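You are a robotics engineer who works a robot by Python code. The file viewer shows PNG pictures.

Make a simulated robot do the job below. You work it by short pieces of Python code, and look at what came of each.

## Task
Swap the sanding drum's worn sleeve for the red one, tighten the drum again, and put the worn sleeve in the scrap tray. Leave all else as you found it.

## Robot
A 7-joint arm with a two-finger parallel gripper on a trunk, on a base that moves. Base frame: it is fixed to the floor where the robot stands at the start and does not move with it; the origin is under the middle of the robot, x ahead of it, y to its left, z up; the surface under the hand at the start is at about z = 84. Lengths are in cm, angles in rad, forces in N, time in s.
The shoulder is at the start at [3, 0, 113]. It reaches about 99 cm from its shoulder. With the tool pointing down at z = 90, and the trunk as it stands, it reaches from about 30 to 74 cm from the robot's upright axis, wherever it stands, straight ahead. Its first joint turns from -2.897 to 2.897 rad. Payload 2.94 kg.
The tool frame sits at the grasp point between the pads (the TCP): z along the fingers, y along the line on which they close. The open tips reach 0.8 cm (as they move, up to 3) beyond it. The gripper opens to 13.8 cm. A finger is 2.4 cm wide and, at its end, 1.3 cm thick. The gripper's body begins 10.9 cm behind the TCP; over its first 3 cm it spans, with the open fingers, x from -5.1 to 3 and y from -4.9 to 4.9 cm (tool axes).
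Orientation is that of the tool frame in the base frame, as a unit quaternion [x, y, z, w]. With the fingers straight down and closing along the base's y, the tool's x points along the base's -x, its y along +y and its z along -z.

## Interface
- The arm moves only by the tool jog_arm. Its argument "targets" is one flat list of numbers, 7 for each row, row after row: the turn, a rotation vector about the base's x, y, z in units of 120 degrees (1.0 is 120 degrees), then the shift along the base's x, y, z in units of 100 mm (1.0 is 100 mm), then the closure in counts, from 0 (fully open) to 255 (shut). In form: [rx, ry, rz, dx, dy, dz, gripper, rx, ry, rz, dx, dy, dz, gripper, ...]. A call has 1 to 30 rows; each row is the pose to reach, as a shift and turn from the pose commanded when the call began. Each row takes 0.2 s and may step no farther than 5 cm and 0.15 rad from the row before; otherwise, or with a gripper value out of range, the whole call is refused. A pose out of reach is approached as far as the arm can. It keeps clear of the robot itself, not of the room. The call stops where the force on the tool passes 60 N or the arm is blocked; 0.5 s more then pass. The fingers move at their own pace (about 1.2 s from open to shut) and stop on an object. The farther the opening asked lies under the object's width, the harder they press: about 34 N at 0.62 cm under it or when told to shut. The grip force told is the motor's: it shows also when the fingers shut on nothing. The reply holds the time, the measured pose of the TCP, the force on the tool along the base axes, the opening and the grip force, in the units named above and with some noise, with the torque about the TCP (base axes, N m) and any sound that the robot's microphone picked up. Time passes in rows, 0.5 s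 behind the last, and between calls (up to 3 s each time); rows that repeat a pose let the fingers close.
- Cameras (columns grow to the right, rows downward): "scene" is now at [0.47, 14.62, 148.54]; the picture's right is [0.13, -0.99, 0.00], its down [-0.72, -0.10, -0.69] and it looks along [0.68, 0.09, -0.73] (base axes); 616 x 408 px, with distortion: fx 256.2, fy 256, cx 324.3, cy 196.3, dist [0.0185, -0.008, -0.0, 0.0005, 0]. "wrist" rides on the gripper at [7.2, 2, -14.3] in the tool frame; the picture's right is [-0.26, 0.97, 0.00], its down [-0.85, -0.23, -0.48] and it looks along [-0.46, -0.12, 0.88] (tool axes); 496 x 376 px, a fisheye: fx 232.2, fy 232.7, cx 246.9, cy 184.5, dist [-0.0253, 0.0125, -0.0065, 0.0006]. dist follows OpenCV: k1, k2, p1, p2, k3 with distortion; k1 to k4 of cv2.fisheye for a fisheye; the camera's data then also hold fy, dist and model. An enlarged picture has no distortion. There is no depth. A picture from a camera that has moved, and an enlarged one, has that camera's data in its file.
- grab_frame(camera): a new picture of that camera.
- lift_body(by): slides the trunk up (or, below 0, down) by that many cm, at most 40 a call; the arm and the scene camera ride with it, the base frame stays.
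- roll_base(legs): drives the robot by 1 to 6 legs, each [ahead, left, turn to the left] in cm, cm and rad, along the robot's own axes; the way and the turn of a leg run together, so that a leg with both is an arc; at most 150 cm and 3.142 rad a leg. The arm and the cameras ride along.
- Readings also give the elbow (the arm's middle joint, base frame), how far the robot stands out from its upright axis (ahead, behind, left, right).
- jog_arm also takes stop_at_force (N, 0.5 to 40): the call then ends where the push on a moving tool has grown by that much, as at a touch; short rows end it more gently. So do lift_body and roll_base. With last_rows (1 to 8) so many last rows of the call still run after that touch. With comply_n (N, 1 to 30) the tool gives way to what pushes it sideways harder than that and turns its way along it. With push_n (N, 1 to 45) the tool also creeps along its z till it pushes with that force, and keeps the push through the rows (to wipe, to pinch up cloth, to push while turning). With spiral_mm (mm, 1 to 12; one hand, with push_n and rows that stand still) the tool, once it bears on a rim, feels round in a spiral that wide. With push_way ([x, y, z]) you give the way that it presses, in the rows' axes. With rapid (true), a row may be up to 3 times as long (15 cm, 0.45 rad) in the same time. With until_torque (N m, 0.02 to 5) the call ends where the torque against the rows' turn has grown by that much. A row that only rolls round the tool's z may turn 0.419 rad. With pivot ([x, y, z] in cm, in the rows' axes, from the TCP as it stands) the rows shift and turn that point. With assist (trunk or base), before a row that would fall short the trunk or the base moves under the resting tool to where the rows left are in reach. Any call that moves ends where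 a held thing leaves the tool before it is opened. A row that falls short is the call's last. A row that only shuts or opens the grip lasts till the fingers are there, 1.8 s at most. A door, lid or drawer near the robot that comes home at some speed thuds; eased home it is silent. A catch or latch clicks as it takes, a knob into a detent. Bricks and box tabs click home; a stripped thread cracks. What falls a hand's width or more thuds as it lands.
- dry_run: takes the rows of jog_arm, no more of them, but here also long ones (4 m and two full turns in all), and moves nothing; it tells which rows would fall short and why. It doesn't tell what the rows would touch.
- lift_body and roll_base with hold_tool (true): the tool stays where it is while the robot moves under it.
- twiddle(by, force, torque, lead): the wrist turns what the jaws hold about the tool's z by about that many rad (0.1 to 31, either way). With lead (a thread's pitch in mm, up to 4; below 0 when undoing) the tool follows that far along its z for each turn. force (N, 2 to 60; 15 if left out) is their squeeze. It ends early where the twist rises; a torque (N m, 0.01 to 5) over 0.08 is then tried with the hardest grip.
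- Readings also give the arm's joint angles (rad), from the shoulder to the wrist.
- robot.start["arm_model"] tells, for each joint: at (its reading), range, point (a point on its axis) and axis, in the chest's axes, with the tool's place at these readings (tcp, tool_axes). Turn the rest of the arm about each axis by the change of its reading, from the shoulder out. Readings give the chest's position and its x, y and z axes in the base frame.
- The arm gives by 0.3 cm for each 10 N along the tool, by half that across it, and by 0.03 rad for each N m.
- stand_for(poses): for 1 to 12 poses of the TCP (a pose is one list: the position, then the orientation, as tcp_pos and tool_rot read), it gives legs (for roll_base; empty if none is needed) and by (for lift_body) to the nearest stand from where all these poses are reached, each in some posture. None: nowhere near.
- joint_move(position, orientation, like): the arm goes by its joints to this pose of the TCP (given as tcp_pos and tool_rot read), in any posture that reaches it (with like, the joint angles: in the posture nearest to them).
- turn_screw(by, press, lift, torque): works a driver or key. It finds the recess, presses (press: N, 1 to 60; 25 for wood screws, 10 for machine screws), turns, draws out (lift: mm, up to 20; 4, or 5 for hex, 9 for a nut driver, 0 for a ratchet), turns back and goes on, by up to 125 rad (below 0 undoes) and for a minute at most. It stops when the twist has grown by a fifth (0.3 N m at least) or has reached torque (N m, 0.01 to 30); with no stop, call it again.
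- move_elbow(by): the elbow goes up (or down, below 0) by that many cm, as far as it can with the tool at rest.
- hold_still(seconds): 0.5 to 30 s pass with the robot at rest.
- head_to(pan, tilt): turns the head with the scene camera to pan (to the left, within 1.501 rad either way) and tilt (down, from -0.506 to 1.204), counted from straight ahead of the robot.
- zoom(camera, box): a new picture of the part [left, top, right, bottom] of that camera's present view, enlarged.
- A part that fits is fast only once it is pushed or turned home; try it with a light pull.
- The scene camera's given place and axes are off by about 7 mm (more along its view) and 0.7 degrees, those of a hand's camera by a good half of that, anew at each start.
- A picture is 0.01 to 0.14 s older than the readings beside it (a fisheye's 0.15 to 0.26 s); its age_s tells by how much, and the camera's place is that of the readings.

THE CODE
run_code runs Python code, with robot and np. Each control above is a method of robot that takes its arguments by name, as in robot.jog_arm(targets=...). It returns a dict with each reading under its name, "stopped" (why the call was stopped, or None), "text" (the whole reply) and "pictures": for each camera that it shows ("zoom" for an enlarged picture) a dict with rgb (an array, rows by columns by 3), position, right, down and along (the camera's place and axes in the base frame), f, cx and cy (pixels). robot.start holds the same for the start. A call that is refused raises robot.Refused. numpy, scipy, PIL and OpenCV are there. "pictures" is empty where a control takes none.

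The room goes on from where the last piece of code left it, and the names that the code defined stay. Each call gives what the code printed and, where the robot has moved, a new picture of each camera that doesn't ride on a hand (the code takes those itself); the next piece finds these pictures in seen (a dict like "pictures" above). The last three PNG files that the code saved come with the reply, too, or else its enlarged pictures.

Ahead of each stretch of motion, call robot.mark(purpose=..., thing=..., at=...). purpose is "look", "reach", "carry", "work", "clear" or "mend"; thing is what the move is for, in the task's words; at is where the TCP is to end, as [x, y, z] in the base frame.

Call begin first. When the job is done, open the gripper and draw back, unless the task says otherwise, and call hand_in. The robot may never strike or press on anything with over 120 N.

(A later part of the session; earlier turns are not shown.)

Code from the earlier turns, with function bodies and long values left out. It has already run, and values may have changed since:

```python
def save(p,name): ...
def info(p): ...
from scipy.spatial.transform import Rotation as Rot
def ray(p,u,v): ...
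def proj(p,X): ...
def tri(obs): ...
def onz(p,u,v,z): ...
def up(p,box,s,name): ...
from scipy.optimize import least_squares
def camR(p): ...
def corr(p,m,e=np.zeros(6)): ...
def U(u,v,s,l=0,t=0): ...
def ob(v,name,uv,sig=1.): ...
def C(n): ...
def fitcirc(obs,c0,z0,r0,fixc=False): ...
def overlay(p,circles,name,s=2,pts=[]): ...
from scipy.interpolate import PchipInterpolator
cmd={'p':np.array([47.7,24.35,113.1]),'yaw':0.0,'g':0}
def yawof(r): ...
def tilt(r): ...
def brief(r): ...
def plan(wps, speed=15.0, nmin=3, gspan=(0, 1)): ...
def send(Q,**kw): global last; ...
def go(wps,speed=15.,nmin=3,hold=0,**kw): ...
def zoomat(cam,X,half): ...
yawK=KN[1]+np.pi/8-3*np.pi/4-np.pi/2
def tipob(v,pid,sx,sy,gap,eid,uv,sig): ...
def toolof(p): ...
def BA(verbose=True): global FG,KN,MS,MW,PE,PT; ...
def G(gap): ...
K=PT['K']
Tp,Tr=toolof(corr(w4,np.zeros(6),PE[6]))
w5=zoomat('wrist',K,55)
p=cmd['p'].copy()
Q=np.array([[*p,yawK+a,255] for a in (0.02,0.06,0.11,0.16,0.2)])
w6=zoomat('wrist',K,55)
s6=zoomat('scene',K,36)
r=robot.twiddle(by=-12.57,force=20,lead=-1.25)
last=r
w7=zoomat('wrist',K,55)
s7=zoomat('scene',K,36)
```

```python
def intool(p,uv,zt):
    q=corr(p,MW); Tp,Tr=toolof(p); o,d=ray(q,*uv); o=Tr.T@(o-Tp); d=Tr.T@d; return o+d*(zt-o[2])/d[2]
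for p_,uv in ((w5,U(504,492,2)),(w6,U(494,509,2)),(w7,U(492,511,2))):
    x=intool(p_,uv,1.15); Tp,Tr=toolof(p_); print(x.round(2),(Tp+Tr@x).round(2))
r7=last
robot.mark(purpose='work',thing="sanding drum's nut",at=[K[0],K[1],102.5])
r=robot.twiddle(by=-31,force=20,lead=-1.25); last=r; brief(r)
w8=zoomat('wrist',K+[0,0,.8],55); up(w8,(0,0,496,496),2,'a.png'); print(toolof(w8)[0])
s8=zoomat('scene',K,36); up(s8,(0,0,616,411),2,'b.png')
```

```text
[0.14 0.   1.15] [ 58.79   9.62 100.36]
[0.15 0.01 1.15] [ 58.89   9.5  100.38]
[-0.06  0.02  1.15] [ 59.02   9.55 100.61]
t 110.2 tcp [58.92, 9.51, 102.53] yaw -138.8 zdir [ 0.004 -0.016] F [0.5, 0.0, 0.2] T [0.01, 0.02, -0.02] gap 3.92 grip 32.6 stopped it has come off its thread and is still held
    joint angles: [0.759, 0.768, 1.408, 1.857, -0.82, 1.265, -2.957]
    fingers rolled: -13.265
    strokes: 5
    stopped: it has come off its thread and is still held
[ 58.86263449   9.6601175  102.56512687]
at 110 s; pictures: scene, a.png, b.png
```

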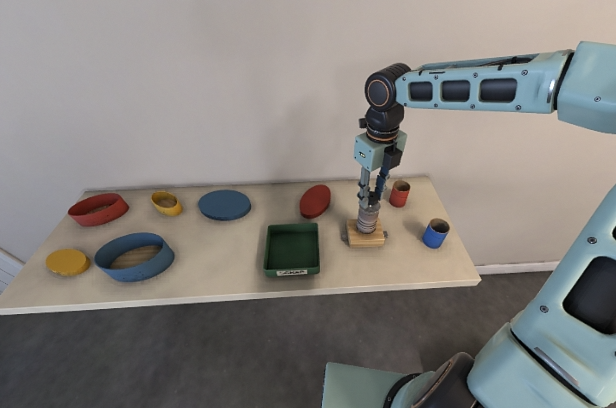

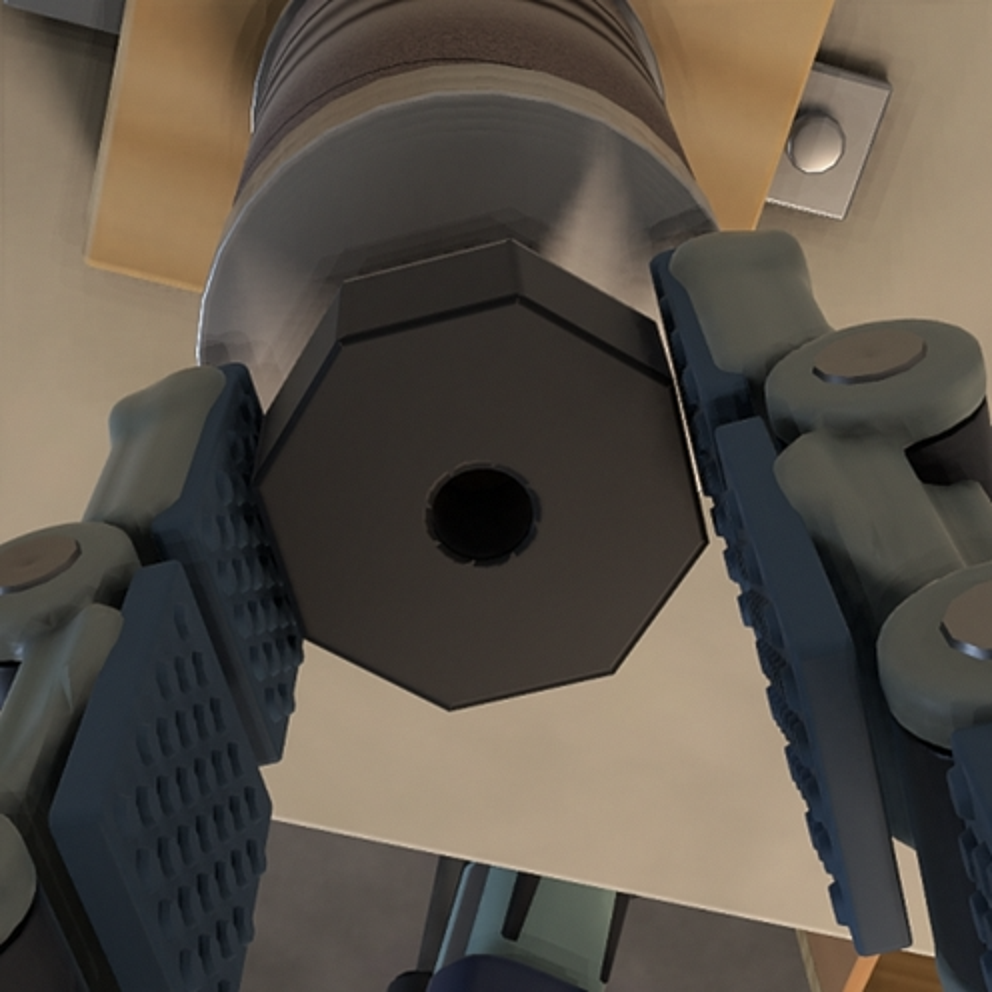

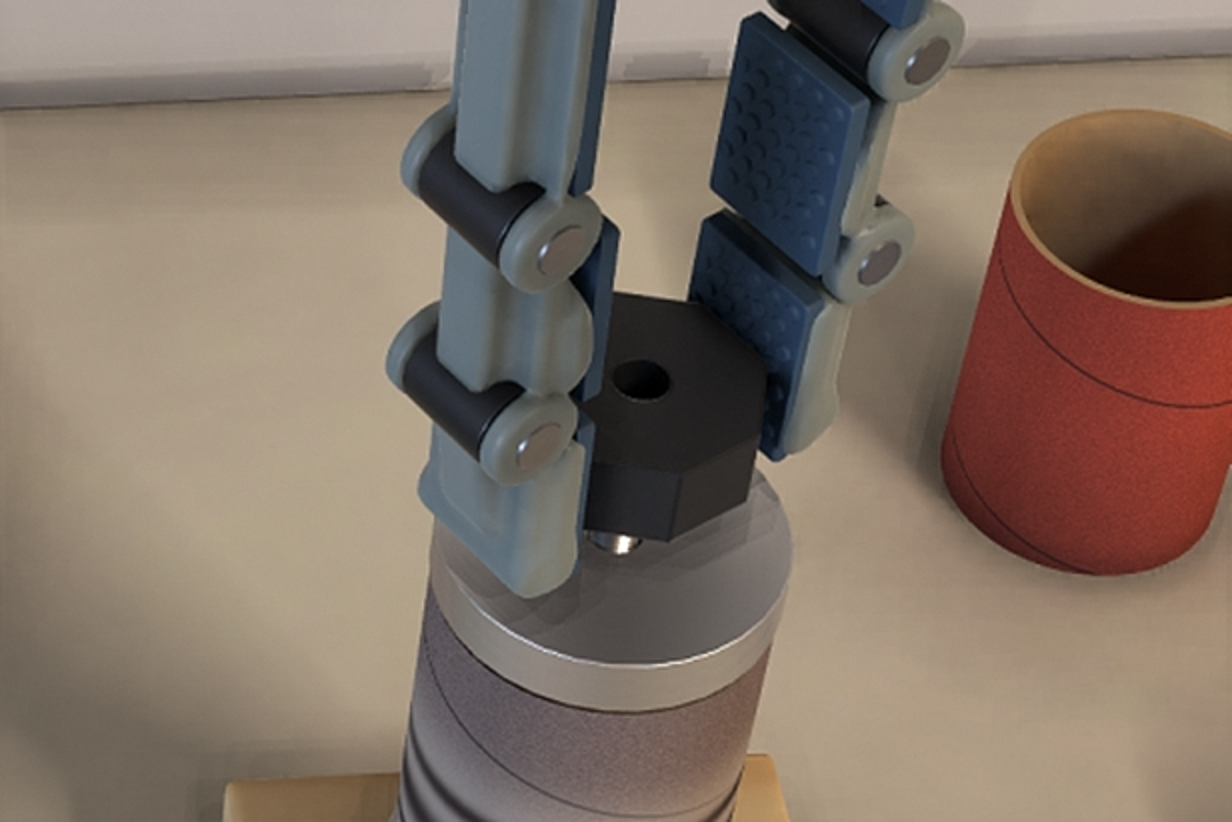

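```python
x=intool(w8,U(483,514,2),1.15); print('nut in tool',x.round(2))
r8=last
cmd['p']=np.array([58.93,9.55,102.55]); cmd['yaw']=np.radians(221.2); cmd['g']=255
NUT=np.array([49.3,4.0]); WSH=np.array([51.7,-6.0]); ZT=83.5
robot.mark(purpose='carry',thing="sanding drum's nut",at=[*NUT,87.1])
n=30
v=np.r_[0,0.03,0.09,np.ones(24)*0.148,0.10,0.06,0.025]; v*=cmd['yaw']/v.sum(); print(v.max())
ya=cmd['yaw']-np.cumsum(v)
kn=np.array([0,1,3,8,14,20,26,30]); P=np.array([cmd['p'],[58.93,9.55,103.1],[58.9,9.53,104.6],[56,7.8,105.6],[51.6,5.2,104],[49.5,4.1,97.5],[49.3,4,90.8],[49.3,4,88.8]])
f=PchipInterpolator(kn,P); Q=np.c_[f(np.arange(1,31)),ya,np.ones(30)*255]
r=send(Q)
w9=zoomat('wrist',np.array(r['tcp_pos'])-[0,0,1.2],70); up(w9,(0,0,496,496),2,'a.png'); print(toolof(w9)[0])
s9=zoomat('scene',K-[0,0,2],30); up(s9,(0,0,616,411),2,'b.png')
s9b=zoomat('scene',[*NUT,86],45); up(s9b,(0,0,616,411),2,'c.png')
```

```text
nut in tool [0.   0.04 1.15]
0.1481407594505822
t 116.4 tcp [49.34, 4.01, 88.87] yaw 0.2 zdir [0.01  0.018] F [-0.1, 0.9, -0.9] T [0.0, 0.02, -0.01] gap 3.92 grip 33.5 stopped None
    joint angles: [0.38, 0.391, 0.536, 2.327, -0.382, 0.496, 0.457]
    joints allow a turn about the tool's z of: [4.014, -4.189]
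[49.28083083  4.09946018 88.9096701 ]
at 116 s; pictures: scene, a.png, b.png, c.png
```

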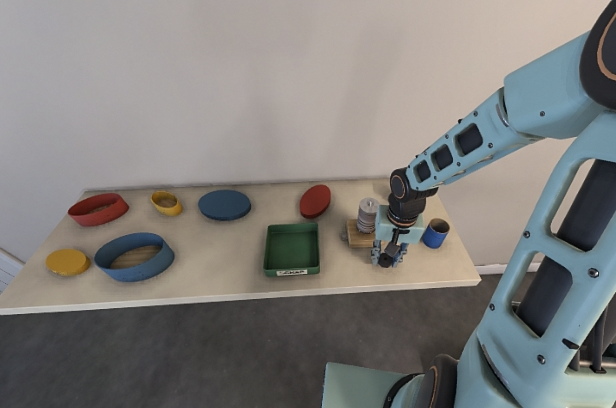

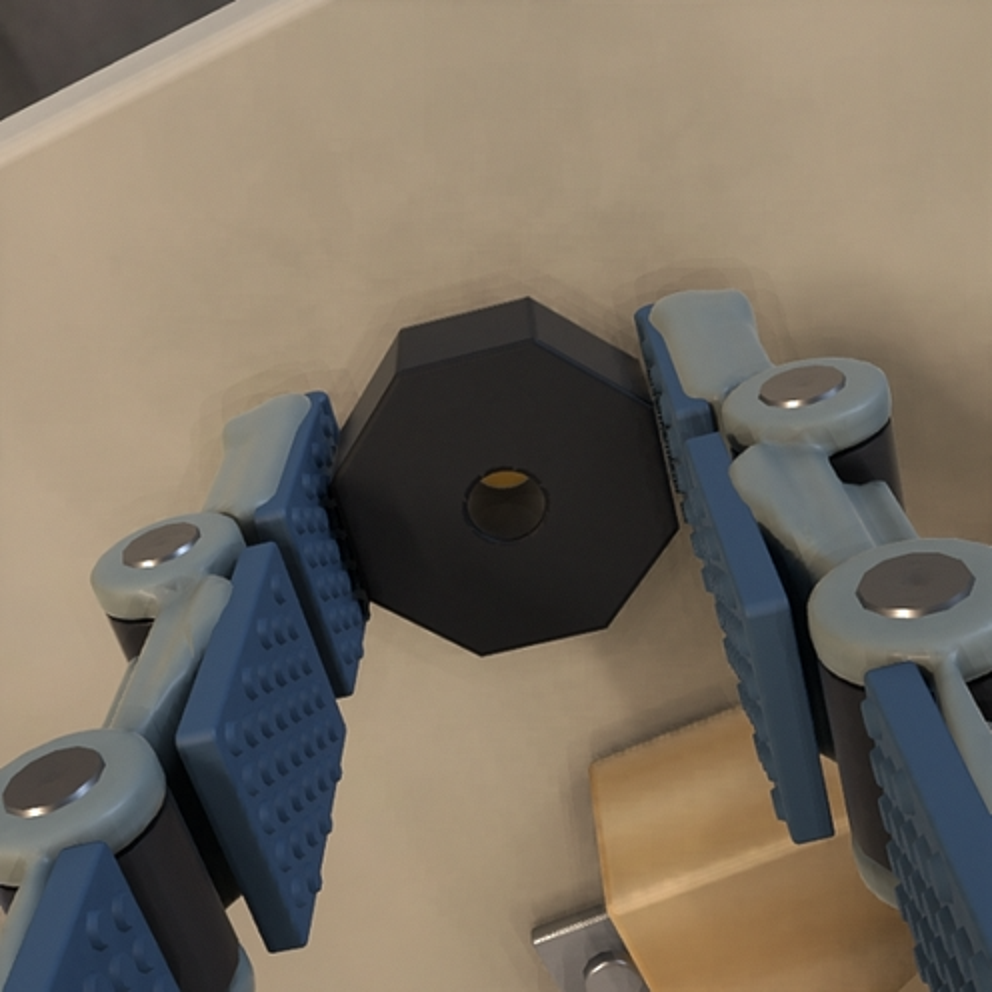

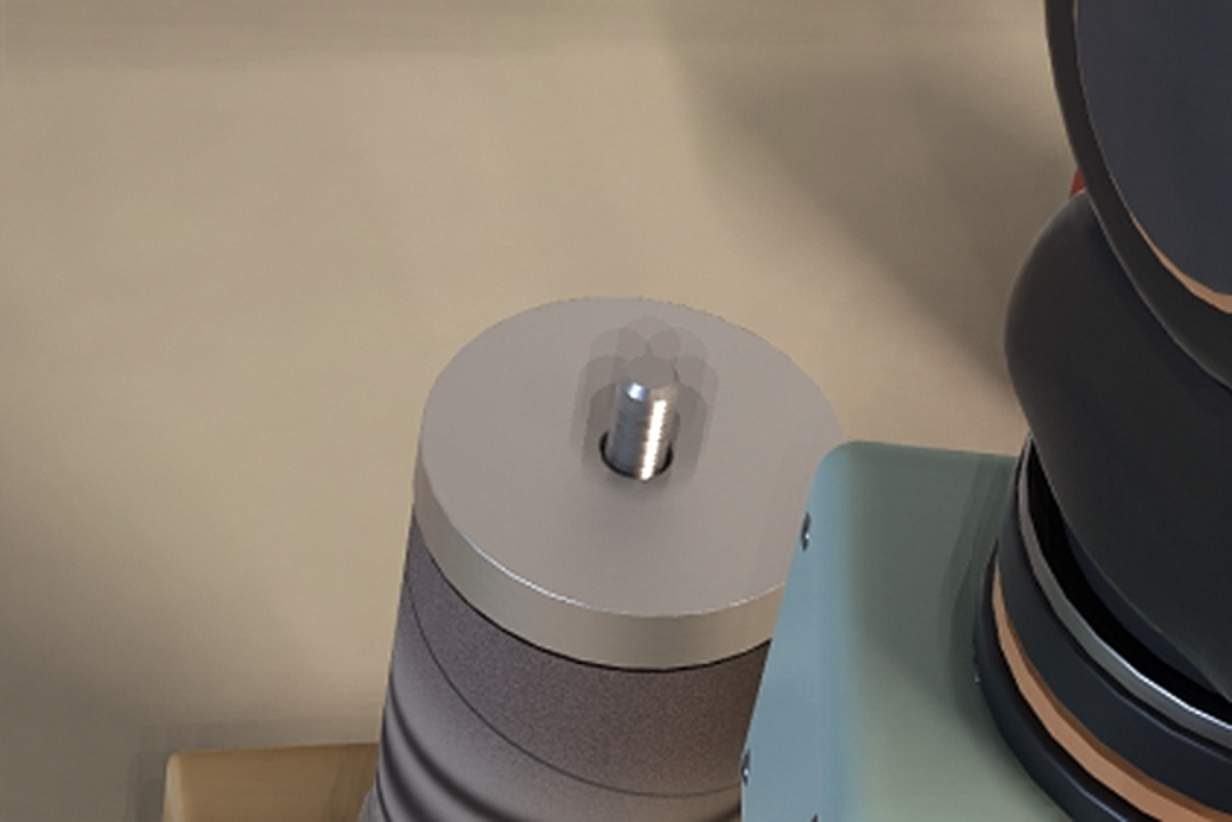

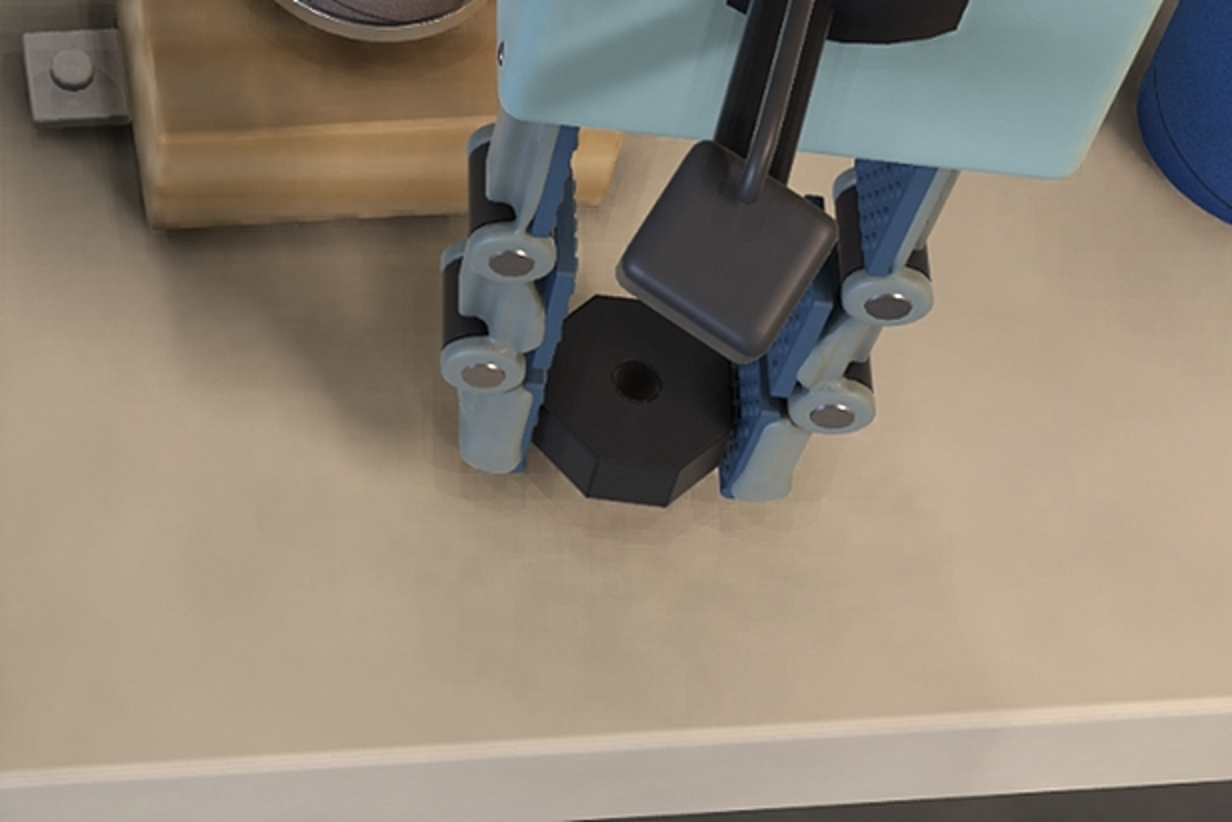

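```python
def send(Q,fix=None,nfix=None,**kw):
    global last
    rows=[]
    for i,q in enumerate(Q):
        dy=q[3]-cmd['yaw']
        if fix is None: rv=np.array([0,0,dy])
        else:
            k=min(1,(i+1)/(nfix or len(Q)))
            rv=(Rot.from_rotvec([0,0,dy])*Rot.from_rotvec(k*np.array([-fix[1],fix[0],0]))).as_rotvec()
        rows+=[*(rv/np.radians(120)),*((q[:3]-cmd['p'])/10),int(round(np.clip(q[4],0,255)))]
    r=robot.jog_arm(targets=[float(x) for x in rows],**kw); last=r
    cmd['g']=int(round(Q[-1][4]))
    if r['stopped'] is None and not any(k in kw for k in('push_n','comply_n')):
        cmd['p']=np.array(Q[-1][:3]); cmd['yaw']=Q[-1][3]
    else:
        cmd['p']=np.array(r['tcp_pos']); y=yawof(r); cmd['yaw']=y+2*np.pi*round((cmd['yaw']-y)/2/np.pi)
    brief(r); return r
cmd['yaw']=0.0
Q=np.array([[*NUT,z,0,255] for z in (88.3,87.8,87.5,87.3,87.1,86.95,86.8,86.65,86.5)])
r=send(Q,fix=(0.009,0.0165),nfix=2,stop_at_force=3)
w10=zoomat('wrist',np.array(r['tcp_pos'])-[0,0,1.2],60); up(w10,(0,0,496,496),2,'a.png'); print(toolof(w10)[0])
```

```text
t 118.2 tcp [49.25, 3.95, 87.36] yaw 0.1 zdir [0. 0.] F [0.7, 0.4, -0.1] T [-0.02, 0.02, -0.02] gap 3.92 grip 33.9 stopped stopped in row 6: the force on the tool changed by as much as was asked; the commanded pose now lies on the row's line, as far along as the tool got
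    joint angles: [0.314, 0.431, 0.48, 2.323, -0.442, 0.471, 0.522]
    joints allow a turn about the tool's z of: [4.014, -4.189]
    stopped in row 6: the force on the tool changed by as much as was asked; the commanded pose now lies on the row's line, as far along as the tool got
[49.29757035  4.09793343 87.23775214]
at 118 s; pictures: scene, a.png
```

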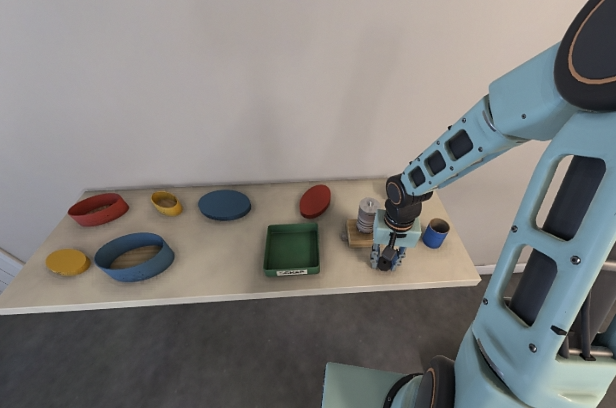

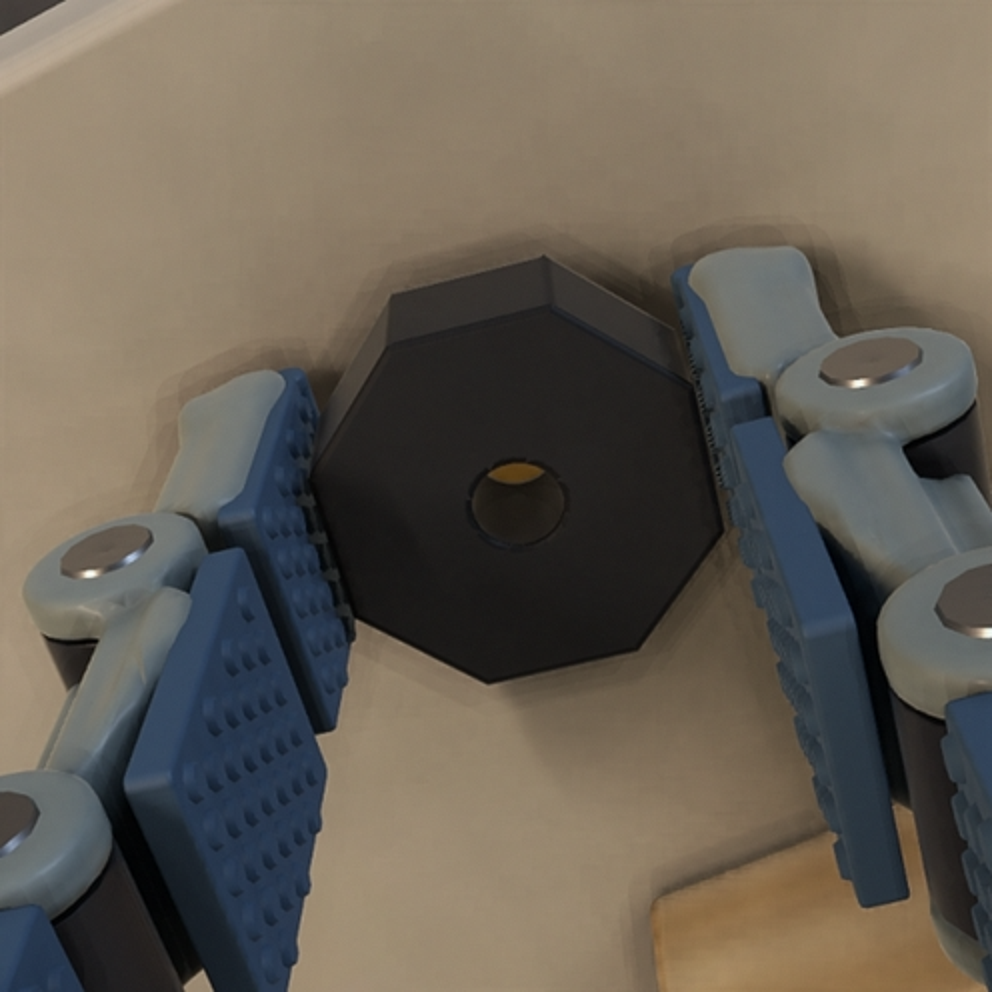

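```python
def CS(p): return corr(p,MS)
def CW(p): return corr(p,MW)
AX=np.array([58.92,9.53])
o=[(C('s4'),U(*uv,2)) for uv in [(432,560),(470,620),(530,657),(610,672),(690,661),(750,628)]]
print('washer top',fitcirc(o,K[:2],98,2.77,True))
o=[(C('z3'),U(*uv,5,230,20)) for uv in [(100,575),(200,682),(300,727),(430,745),(560,728),(660,670)]]+[(C('w4'),U(*uv,2)) for uv in [(340,118),(400,90),(490,75),(570,84),(640,118)]]
print('washer bottom',fitcirc(o,K[:2],97,2.77,True))
cmd['p']=np.array([*NUT,87.28]); cmd['yaw']=0.; ZNUT=87.25
robot.mark(purpose='clear',thing="sanding drum's nut",at=[*NUT,90.5])
Q=np.array([[*NUT,87.28,0,G(5.0)],[*NUT,87.7,0,G(5.4)],[*NUT,89,0,G(5.8)],[*NUT,90.8,0,G(6.0)]])
Q0=Q
c0=dict(cmd); cmd['p']=Q0[-1,:3].copy(); cmd['g']=Q0[-1,4]
kn=np.array([0,3,6,9,12,14,16]); P=np.array([[*NUT,90.8,G(6)],[49.6,4.2,99.5,G(6.4)],[53.8,6.6,104.8,G(6.8)],[58.3,9.2,104.6,G(7)],[*AX,102.2,G(7)],[*AX,100.8,G(7)],[*AX,100.3,G(7)]])
f=PchipInterpolator(kn,P)(np.arange(1,17)); Q1=np.c_[f[:,:3],np.zeros(16),f[:,3]]
cmd.update(c0)
r=send(Q0[:2])
w11=zoomat('wrist',[*NUT,86.05],60); up(w11,(0,0,496,496),2,'c.png')
robot.mark(purpose='reach',thing="sanding drum's washer",at=[*AX,100.3])
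r=send(np.vstack([Q0[2:],Q1]))
w12=zoomat('wrist',[*AX,98],60); up(w12,(0,0,496,496),2,'a.png'); print(toolof(w12)[0])
s12=zoomat('scene',[*AX,98],36); up(s12,(0,0,616,411),2,'b.png')
```

```text
washer top (array([97.92,  2.82]), np.float64(0.157))
washer bottom (array([96.9 ,  2.77]), np.float64(0.024))
t 119.1 tcp [49.21, 4.09, 87.73] yaw 0.1 zdir [0.002 0.   ] F [-0.7, -0.2, -0.1] T [-0.02, -0.01, 0.02] gap 5.4 grip 0.0 stopped None
    joint angles: [0.323, 0.419, 0.49, 2.323, -0.429, 0.482, 0.513]
    joints allow a turn about the tool's z of: [4.014, -4.189]
t 122.9 tcp [58.86, 9.51, 100.45] yaw 0.1 zdir [-0.004  0.002] F [-0.1, 0.0, 1.0] T [0.0, -0.02, -0.02] gap 6.91 grip 0.2 stopped None
    joint angles: [0.316, 0.396, 0.648, 1.885, -0.284, 0.956, 0.457]
    joints allow a turn about the tool's z of: [2.793, -4.189]
[ 58.75530514   9.5414891  100.22048802]
at 123 s; pictures: scene, c.png, a.png, b.png
```

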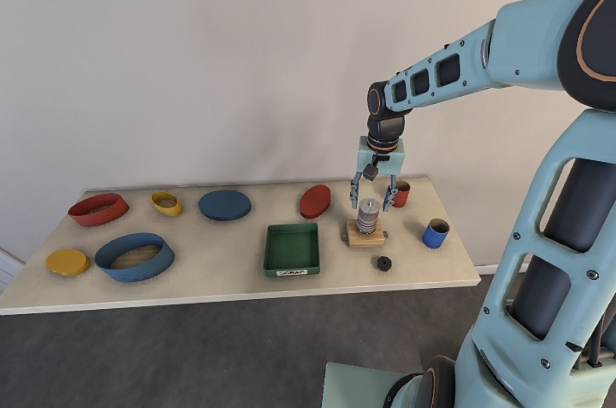

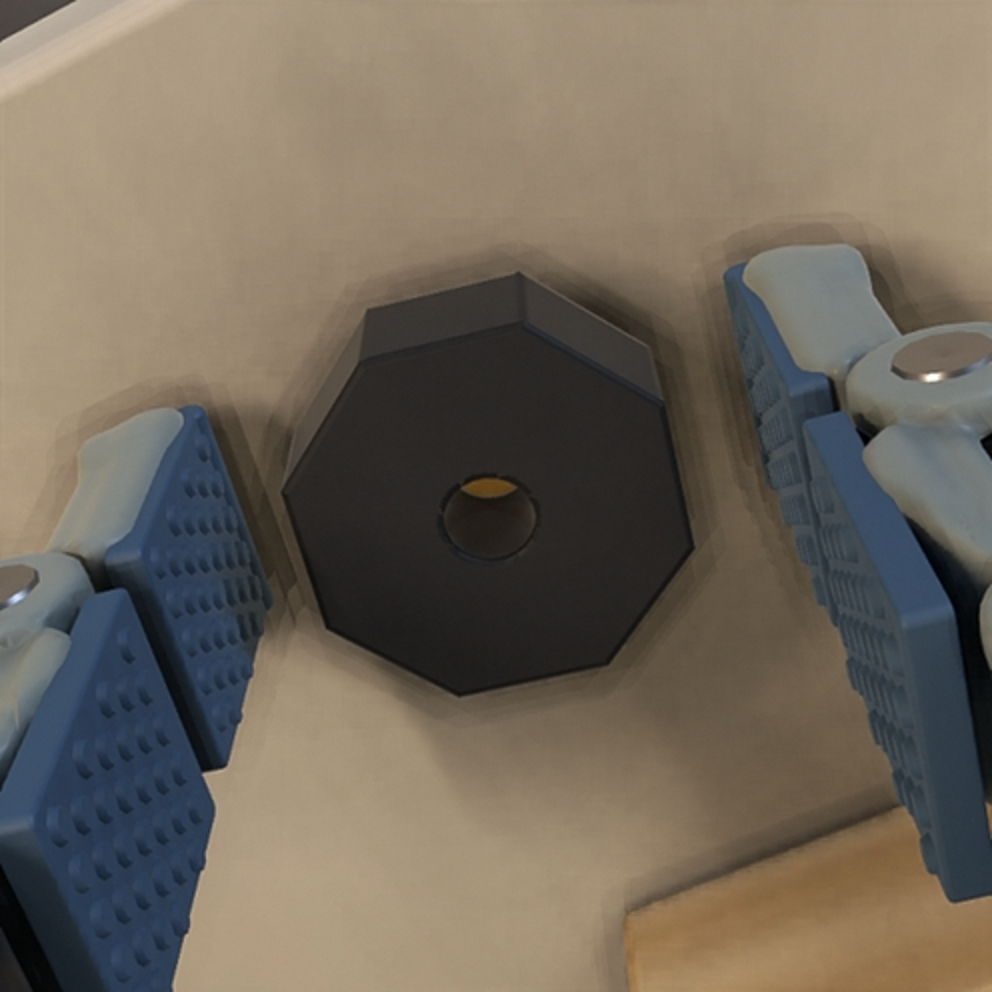

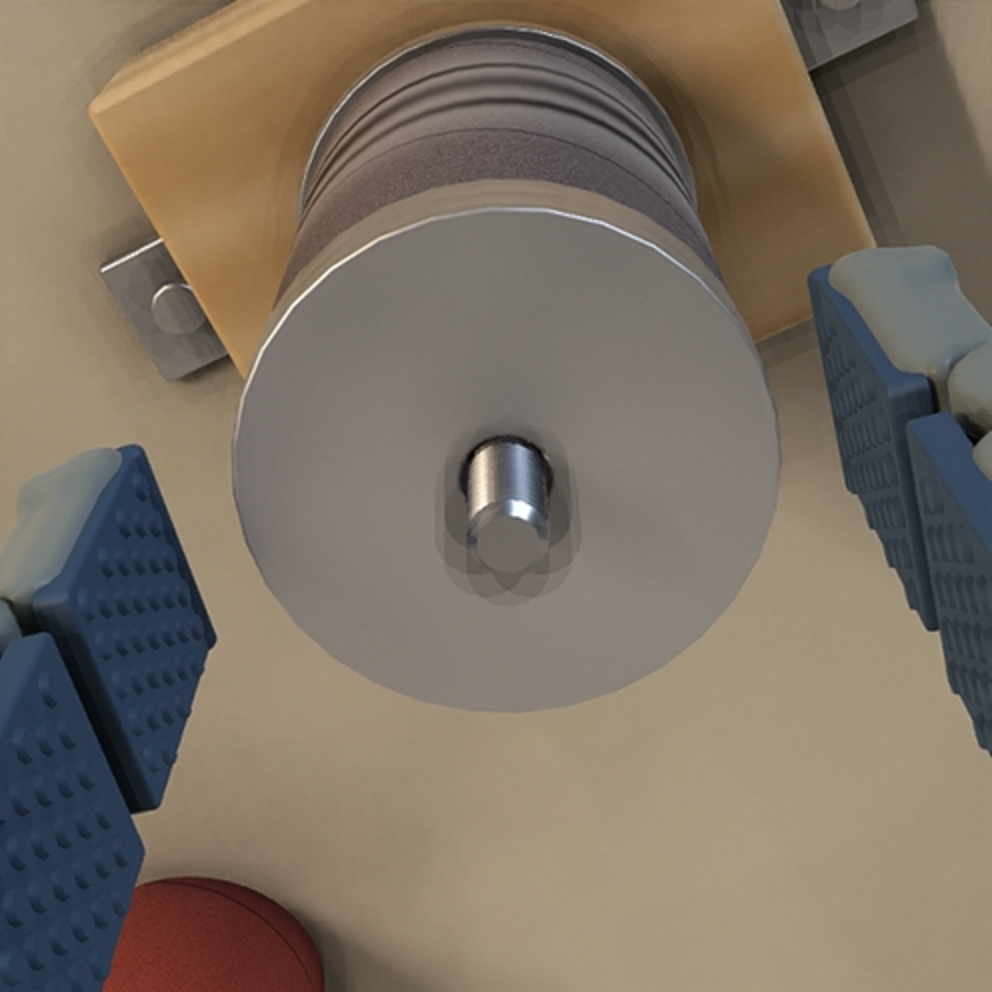

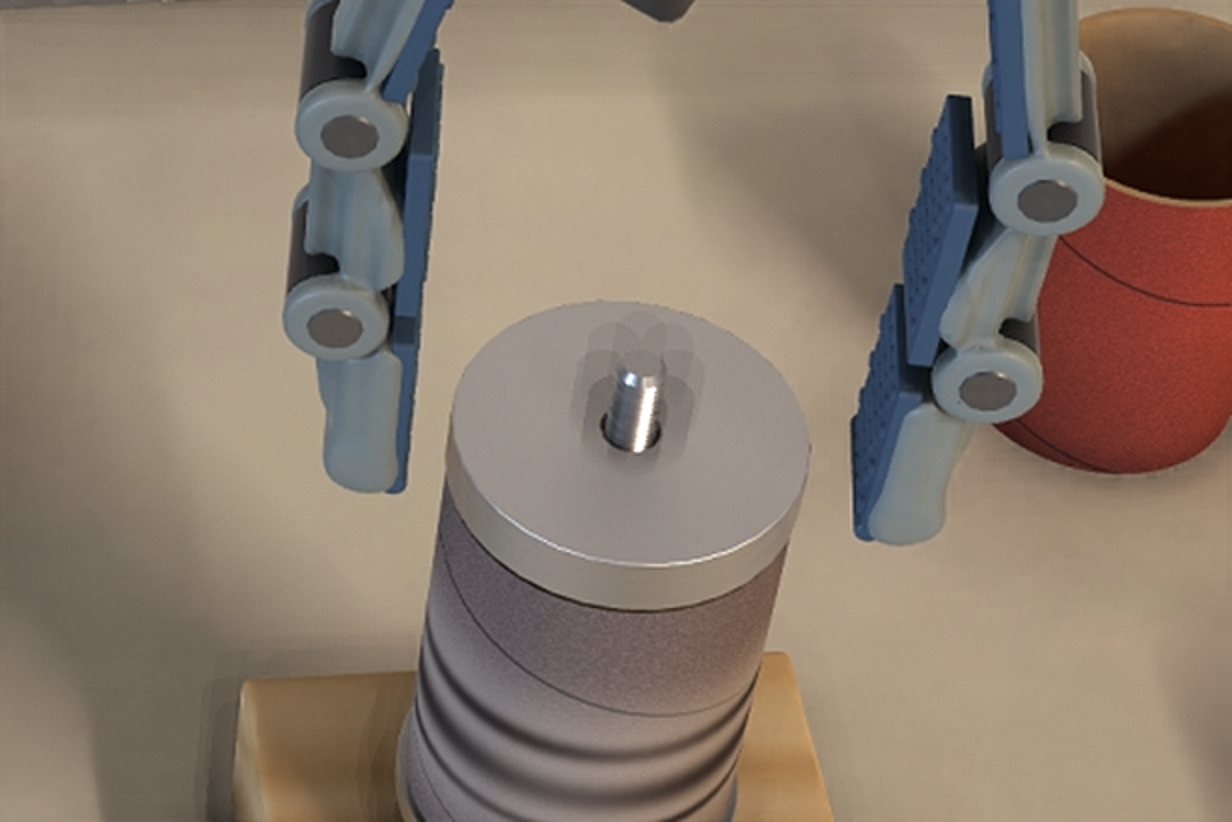

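```python
def circ_tool(p,uvs,r=None,z=None,z0=2.):
    def res(x):
        zz=x[2] if z is None else z; rr=r if r is not None else x[2]
        return [np.hypot(*(intool(p,uv,zz)[:2]-x[:2]))-rr for uv in uvs]
    s=least_squares(res,[0,0,z0]); return s.x.round(3),np.abs(s.fun).max().round(3)
uv12=[U(*uv,2) for uv in [(233,460),(262,348),(345,257),(465,211),(550,211),(680,263),(760,365),(781,460),(750,575),(660,670),(520,712),(400,692),(290,617),(247,540)]]
print(circ_tool(w12,uv12,r=2.77)); print(circ_tool(w12,uv12,z=2.3))
print('stud top',tri([(CW(w12),*U(508,544,2)),(CS(s12),*U(642,364,2))]))
print('tips',tri([(CW(w12),*U(138,446,2)),(CS(s12),*U(854,538,2))]),tri([(CW(w12),*U(808,274,2)),(CS(s12),*U(404,492,2))]))
print('washer centre',tri([(CW(w12),*U(506,478,2)),(CS(s12),*U(631,431,2))]))
for uv,y in ((U(138,446,2),-3.5),(U(808,274,2),3.5)):
    for z in (2.7,2.9,3.1): print(intool(w12,uv,z).round(2))
```

```text
(array([0.116, 0.137, 2.294]), np.float64(0.018))
(array([0.113, 0.136, 2.771]), np.float64(0.018))
stud top (array([ 58.3339491 ,   9.67136905, 100.09043979]), [0.07, 0.07])
tips (array([57.45841102,  6.05631061, 97.55009982]), [0.03, 0.03]) (array([57.39944549, 13.00074492, 97.69785213]), [0.03, 0.03])
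washer centre (array([58.37457655,  9.65619887, 98.51432896]), [0.08, 0.08])
[ 1.29 -3.47  2.7 ]
[ 1.22 -3.53  2.9 ]
[ 1.15 -3.59  3.1 ]
[1.27 3.5  2.7 ]
[1.2  3.52 2.9 ]
[1.13 3.54 3.1 ]
at 123 s; pictures: none, as the robot has not moved
```

```python
AXW=np.array([58.85,9.62])
robot.mark(purpose='reach',thing="sanding drum's washer",at=[*AXW,100.25])
Q=np.array([[*AXW,100.25,0,G(6.4)],[*AXW,100.25,0,G(5.9)],[*AXW,100.25,0,G(5.0)],[*AXW,100.25,0,G(5.0)]])
r=send(Q)
w13=zoomat('wrist',[*AX,98],60); print(toolof(w13)[0]); up(w13,(0,0,496,496),2,'c.png')
if r['grip_force']>10 and 5.1<r['finger_gap']<5.9:
    robot.mark(purpose='carry',thing="sanding drum's washer",at=[*WSH,87.0])
    r=go([([*AXW,103.6],0,G(5.0))],speed=4,stop_at_force=12)
w14=zoomat('wrist',[*AX,100.5],60); up(w14,(0,0,496,496),2,'a.png'); print(toolof(w14)[0])
s14=zoomat('scene',[*AX,98],36); up(s14,(0,0,616,411),2,'b.png')
```

```text
t 124.2 tcp [58.8, 9.65, 100.49] yaw 0.1 zdir [-0.004  0.002] F [-0.4, -0.7, -0.4] T [0.03, -0.01, 0.03] gap 5.49 grip 26.3 stopped None
    mean force: [0.41, -0.46, 0.1]
    joint angles: [0.314, 0.396, 0.648, 1.885, -0.284, 0.956, 0.459]
    joints allow a turn about the tool's z of: [2.793, -4.189]
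[ 58.7089273    9.63809328 100.39278349]
t 125.9 tcp [58.81, 9.68, 103.46] yaw 0.1 zdir [-0.002  0.002] F [-0.7, 0.2, -0.9] T [-0.02, -0.02, -0.05] gap 5.49 grip 26.1 stopped None
    joint angles: [0.33, 0.347, 0.661, 1.843, -0.243, 1.035, 0.424]
    joints allow a turn about the tool's z of: [2.793, -4.189]
[ 58.81068714   9.53551312 103.56763648]
at 126 s; pictures: scene, c.png, a.png, b.png
```

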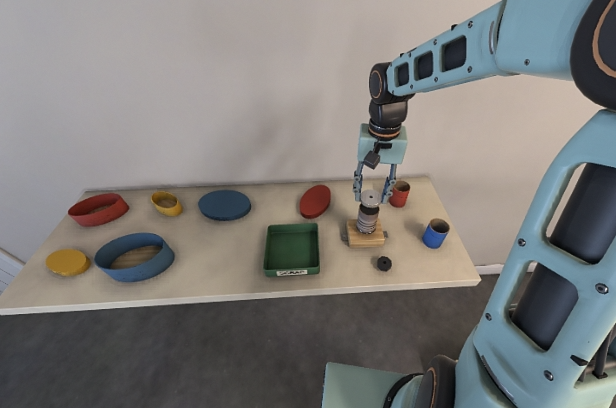

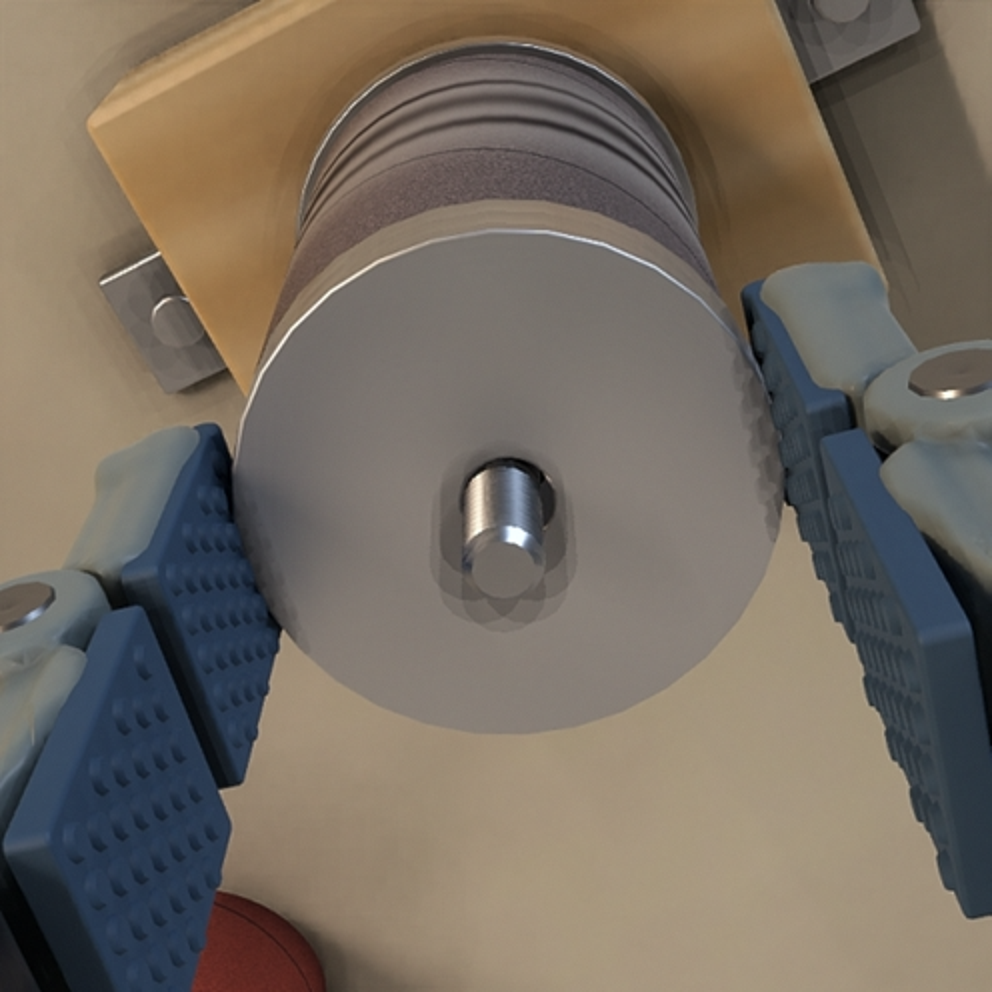

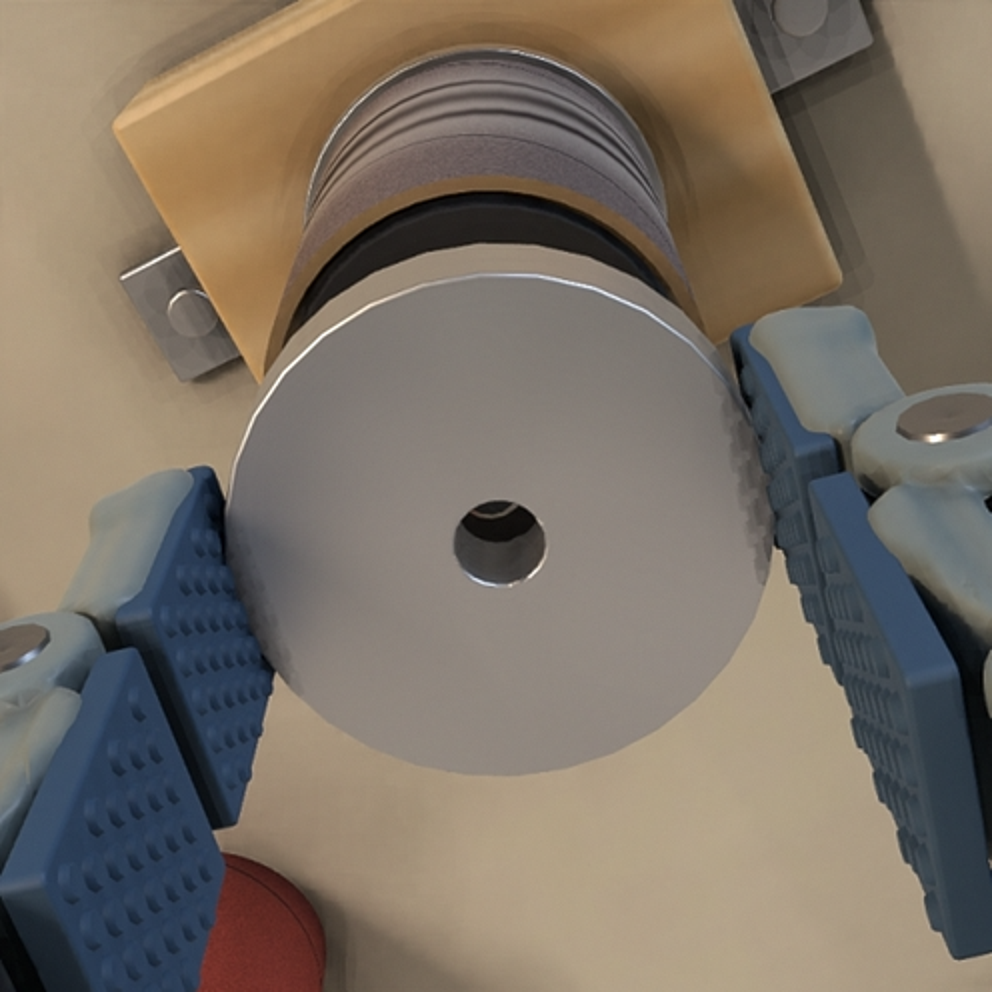

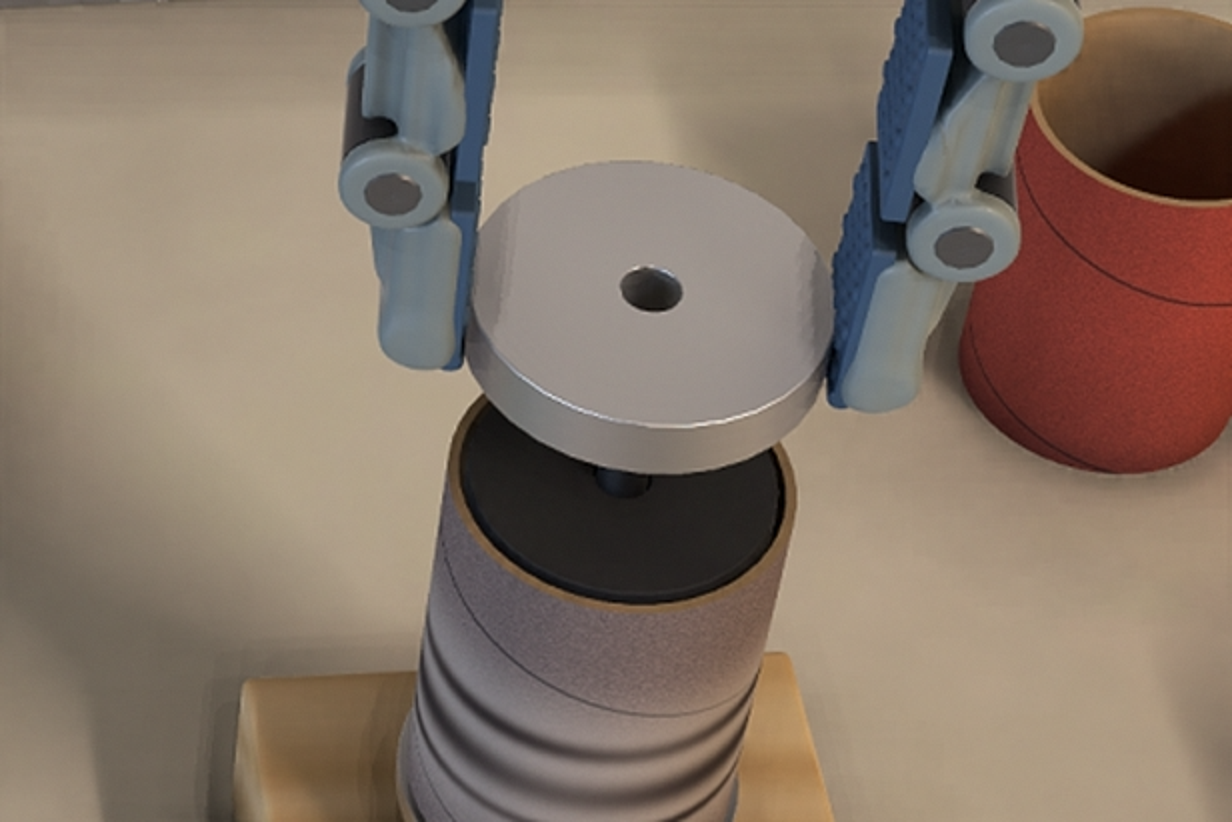

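```python
def path(kn,P):
    P=np.array([np.r_[cmd['p'],cmd['yaw'],cmd['g']]]+[list(p) for p in P],float)
    return PchipInterpolator([0]+list(kn),P)(np.arange(1,kn[-1]+1))
g=G(5.0)
robot.mark(purpose='carry',thing="sanding drum's washer",at=[*WSH,87.0])
r=send(path([2,5,8,11,13],[[58.2,8.2,104.4,0,g],[54,0.5,102.5,0,g],[51.9,-5.3,95,0,g],[*WSH,89.2,0,g],[*WSH,87.9,0,g]]))
r=send(np.array([[*WSH,z,0,g] for z in (87.55,87.3,87.1,86.95,86.8,86.65,86.5,86.35)]),stop_at_force=3)
w15=zoomat('wrist',[*WSH,84.7],62); up(w15,(0,0,496,496),2,'a.png'); print(toolof(w15)[0])
s15=zoomat('scene',[*AX,95],36); up(s15,(0,0,616,411),2,'b.png')
```

```text
t 128.8 tcp [51.68, -6.1, 87.92] yaw 0.0 zdir [-0.006 -0.002] F [0.0, -0.2, -0.5] T [0.02, 0.01, 0.01] gap 5.49 grip 25.9 stopped None
    joint angles: [0.555, 0.459, 0.449, 2.229, -0.394, 0.532, 0.195]
    joints allow a turn about the tool's z of: [4.189, -3.84]
t 130.4 tcp [51.71, -6.03, 87.2] yaw 0.0 zdir [-0.006 -0.002] F [0.0, 0.3, 1.1] T [-0.01, 0.01, -0.01] gap 5.49 grip 25.9 stopped stopped in row 5: the force on the tool changed by as much as was asked; the commanded pose now lies on the row's line, as far along as the tool got
    joint angles: [0.539, 0.476, 0.433, 2.231, -0.41, 0.513, 0.211]
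    joints allow a turn about the tool's z of: [4.189, -3.84]
    stopped in row 5: the force on the tool changed by as much as was asked; the commanded pose now lies on the row's line, as far along as the tool got
[51.54477762 -5.92212112 87.07919866]
at 130 s; pictures: scene, a.png, b.png
```

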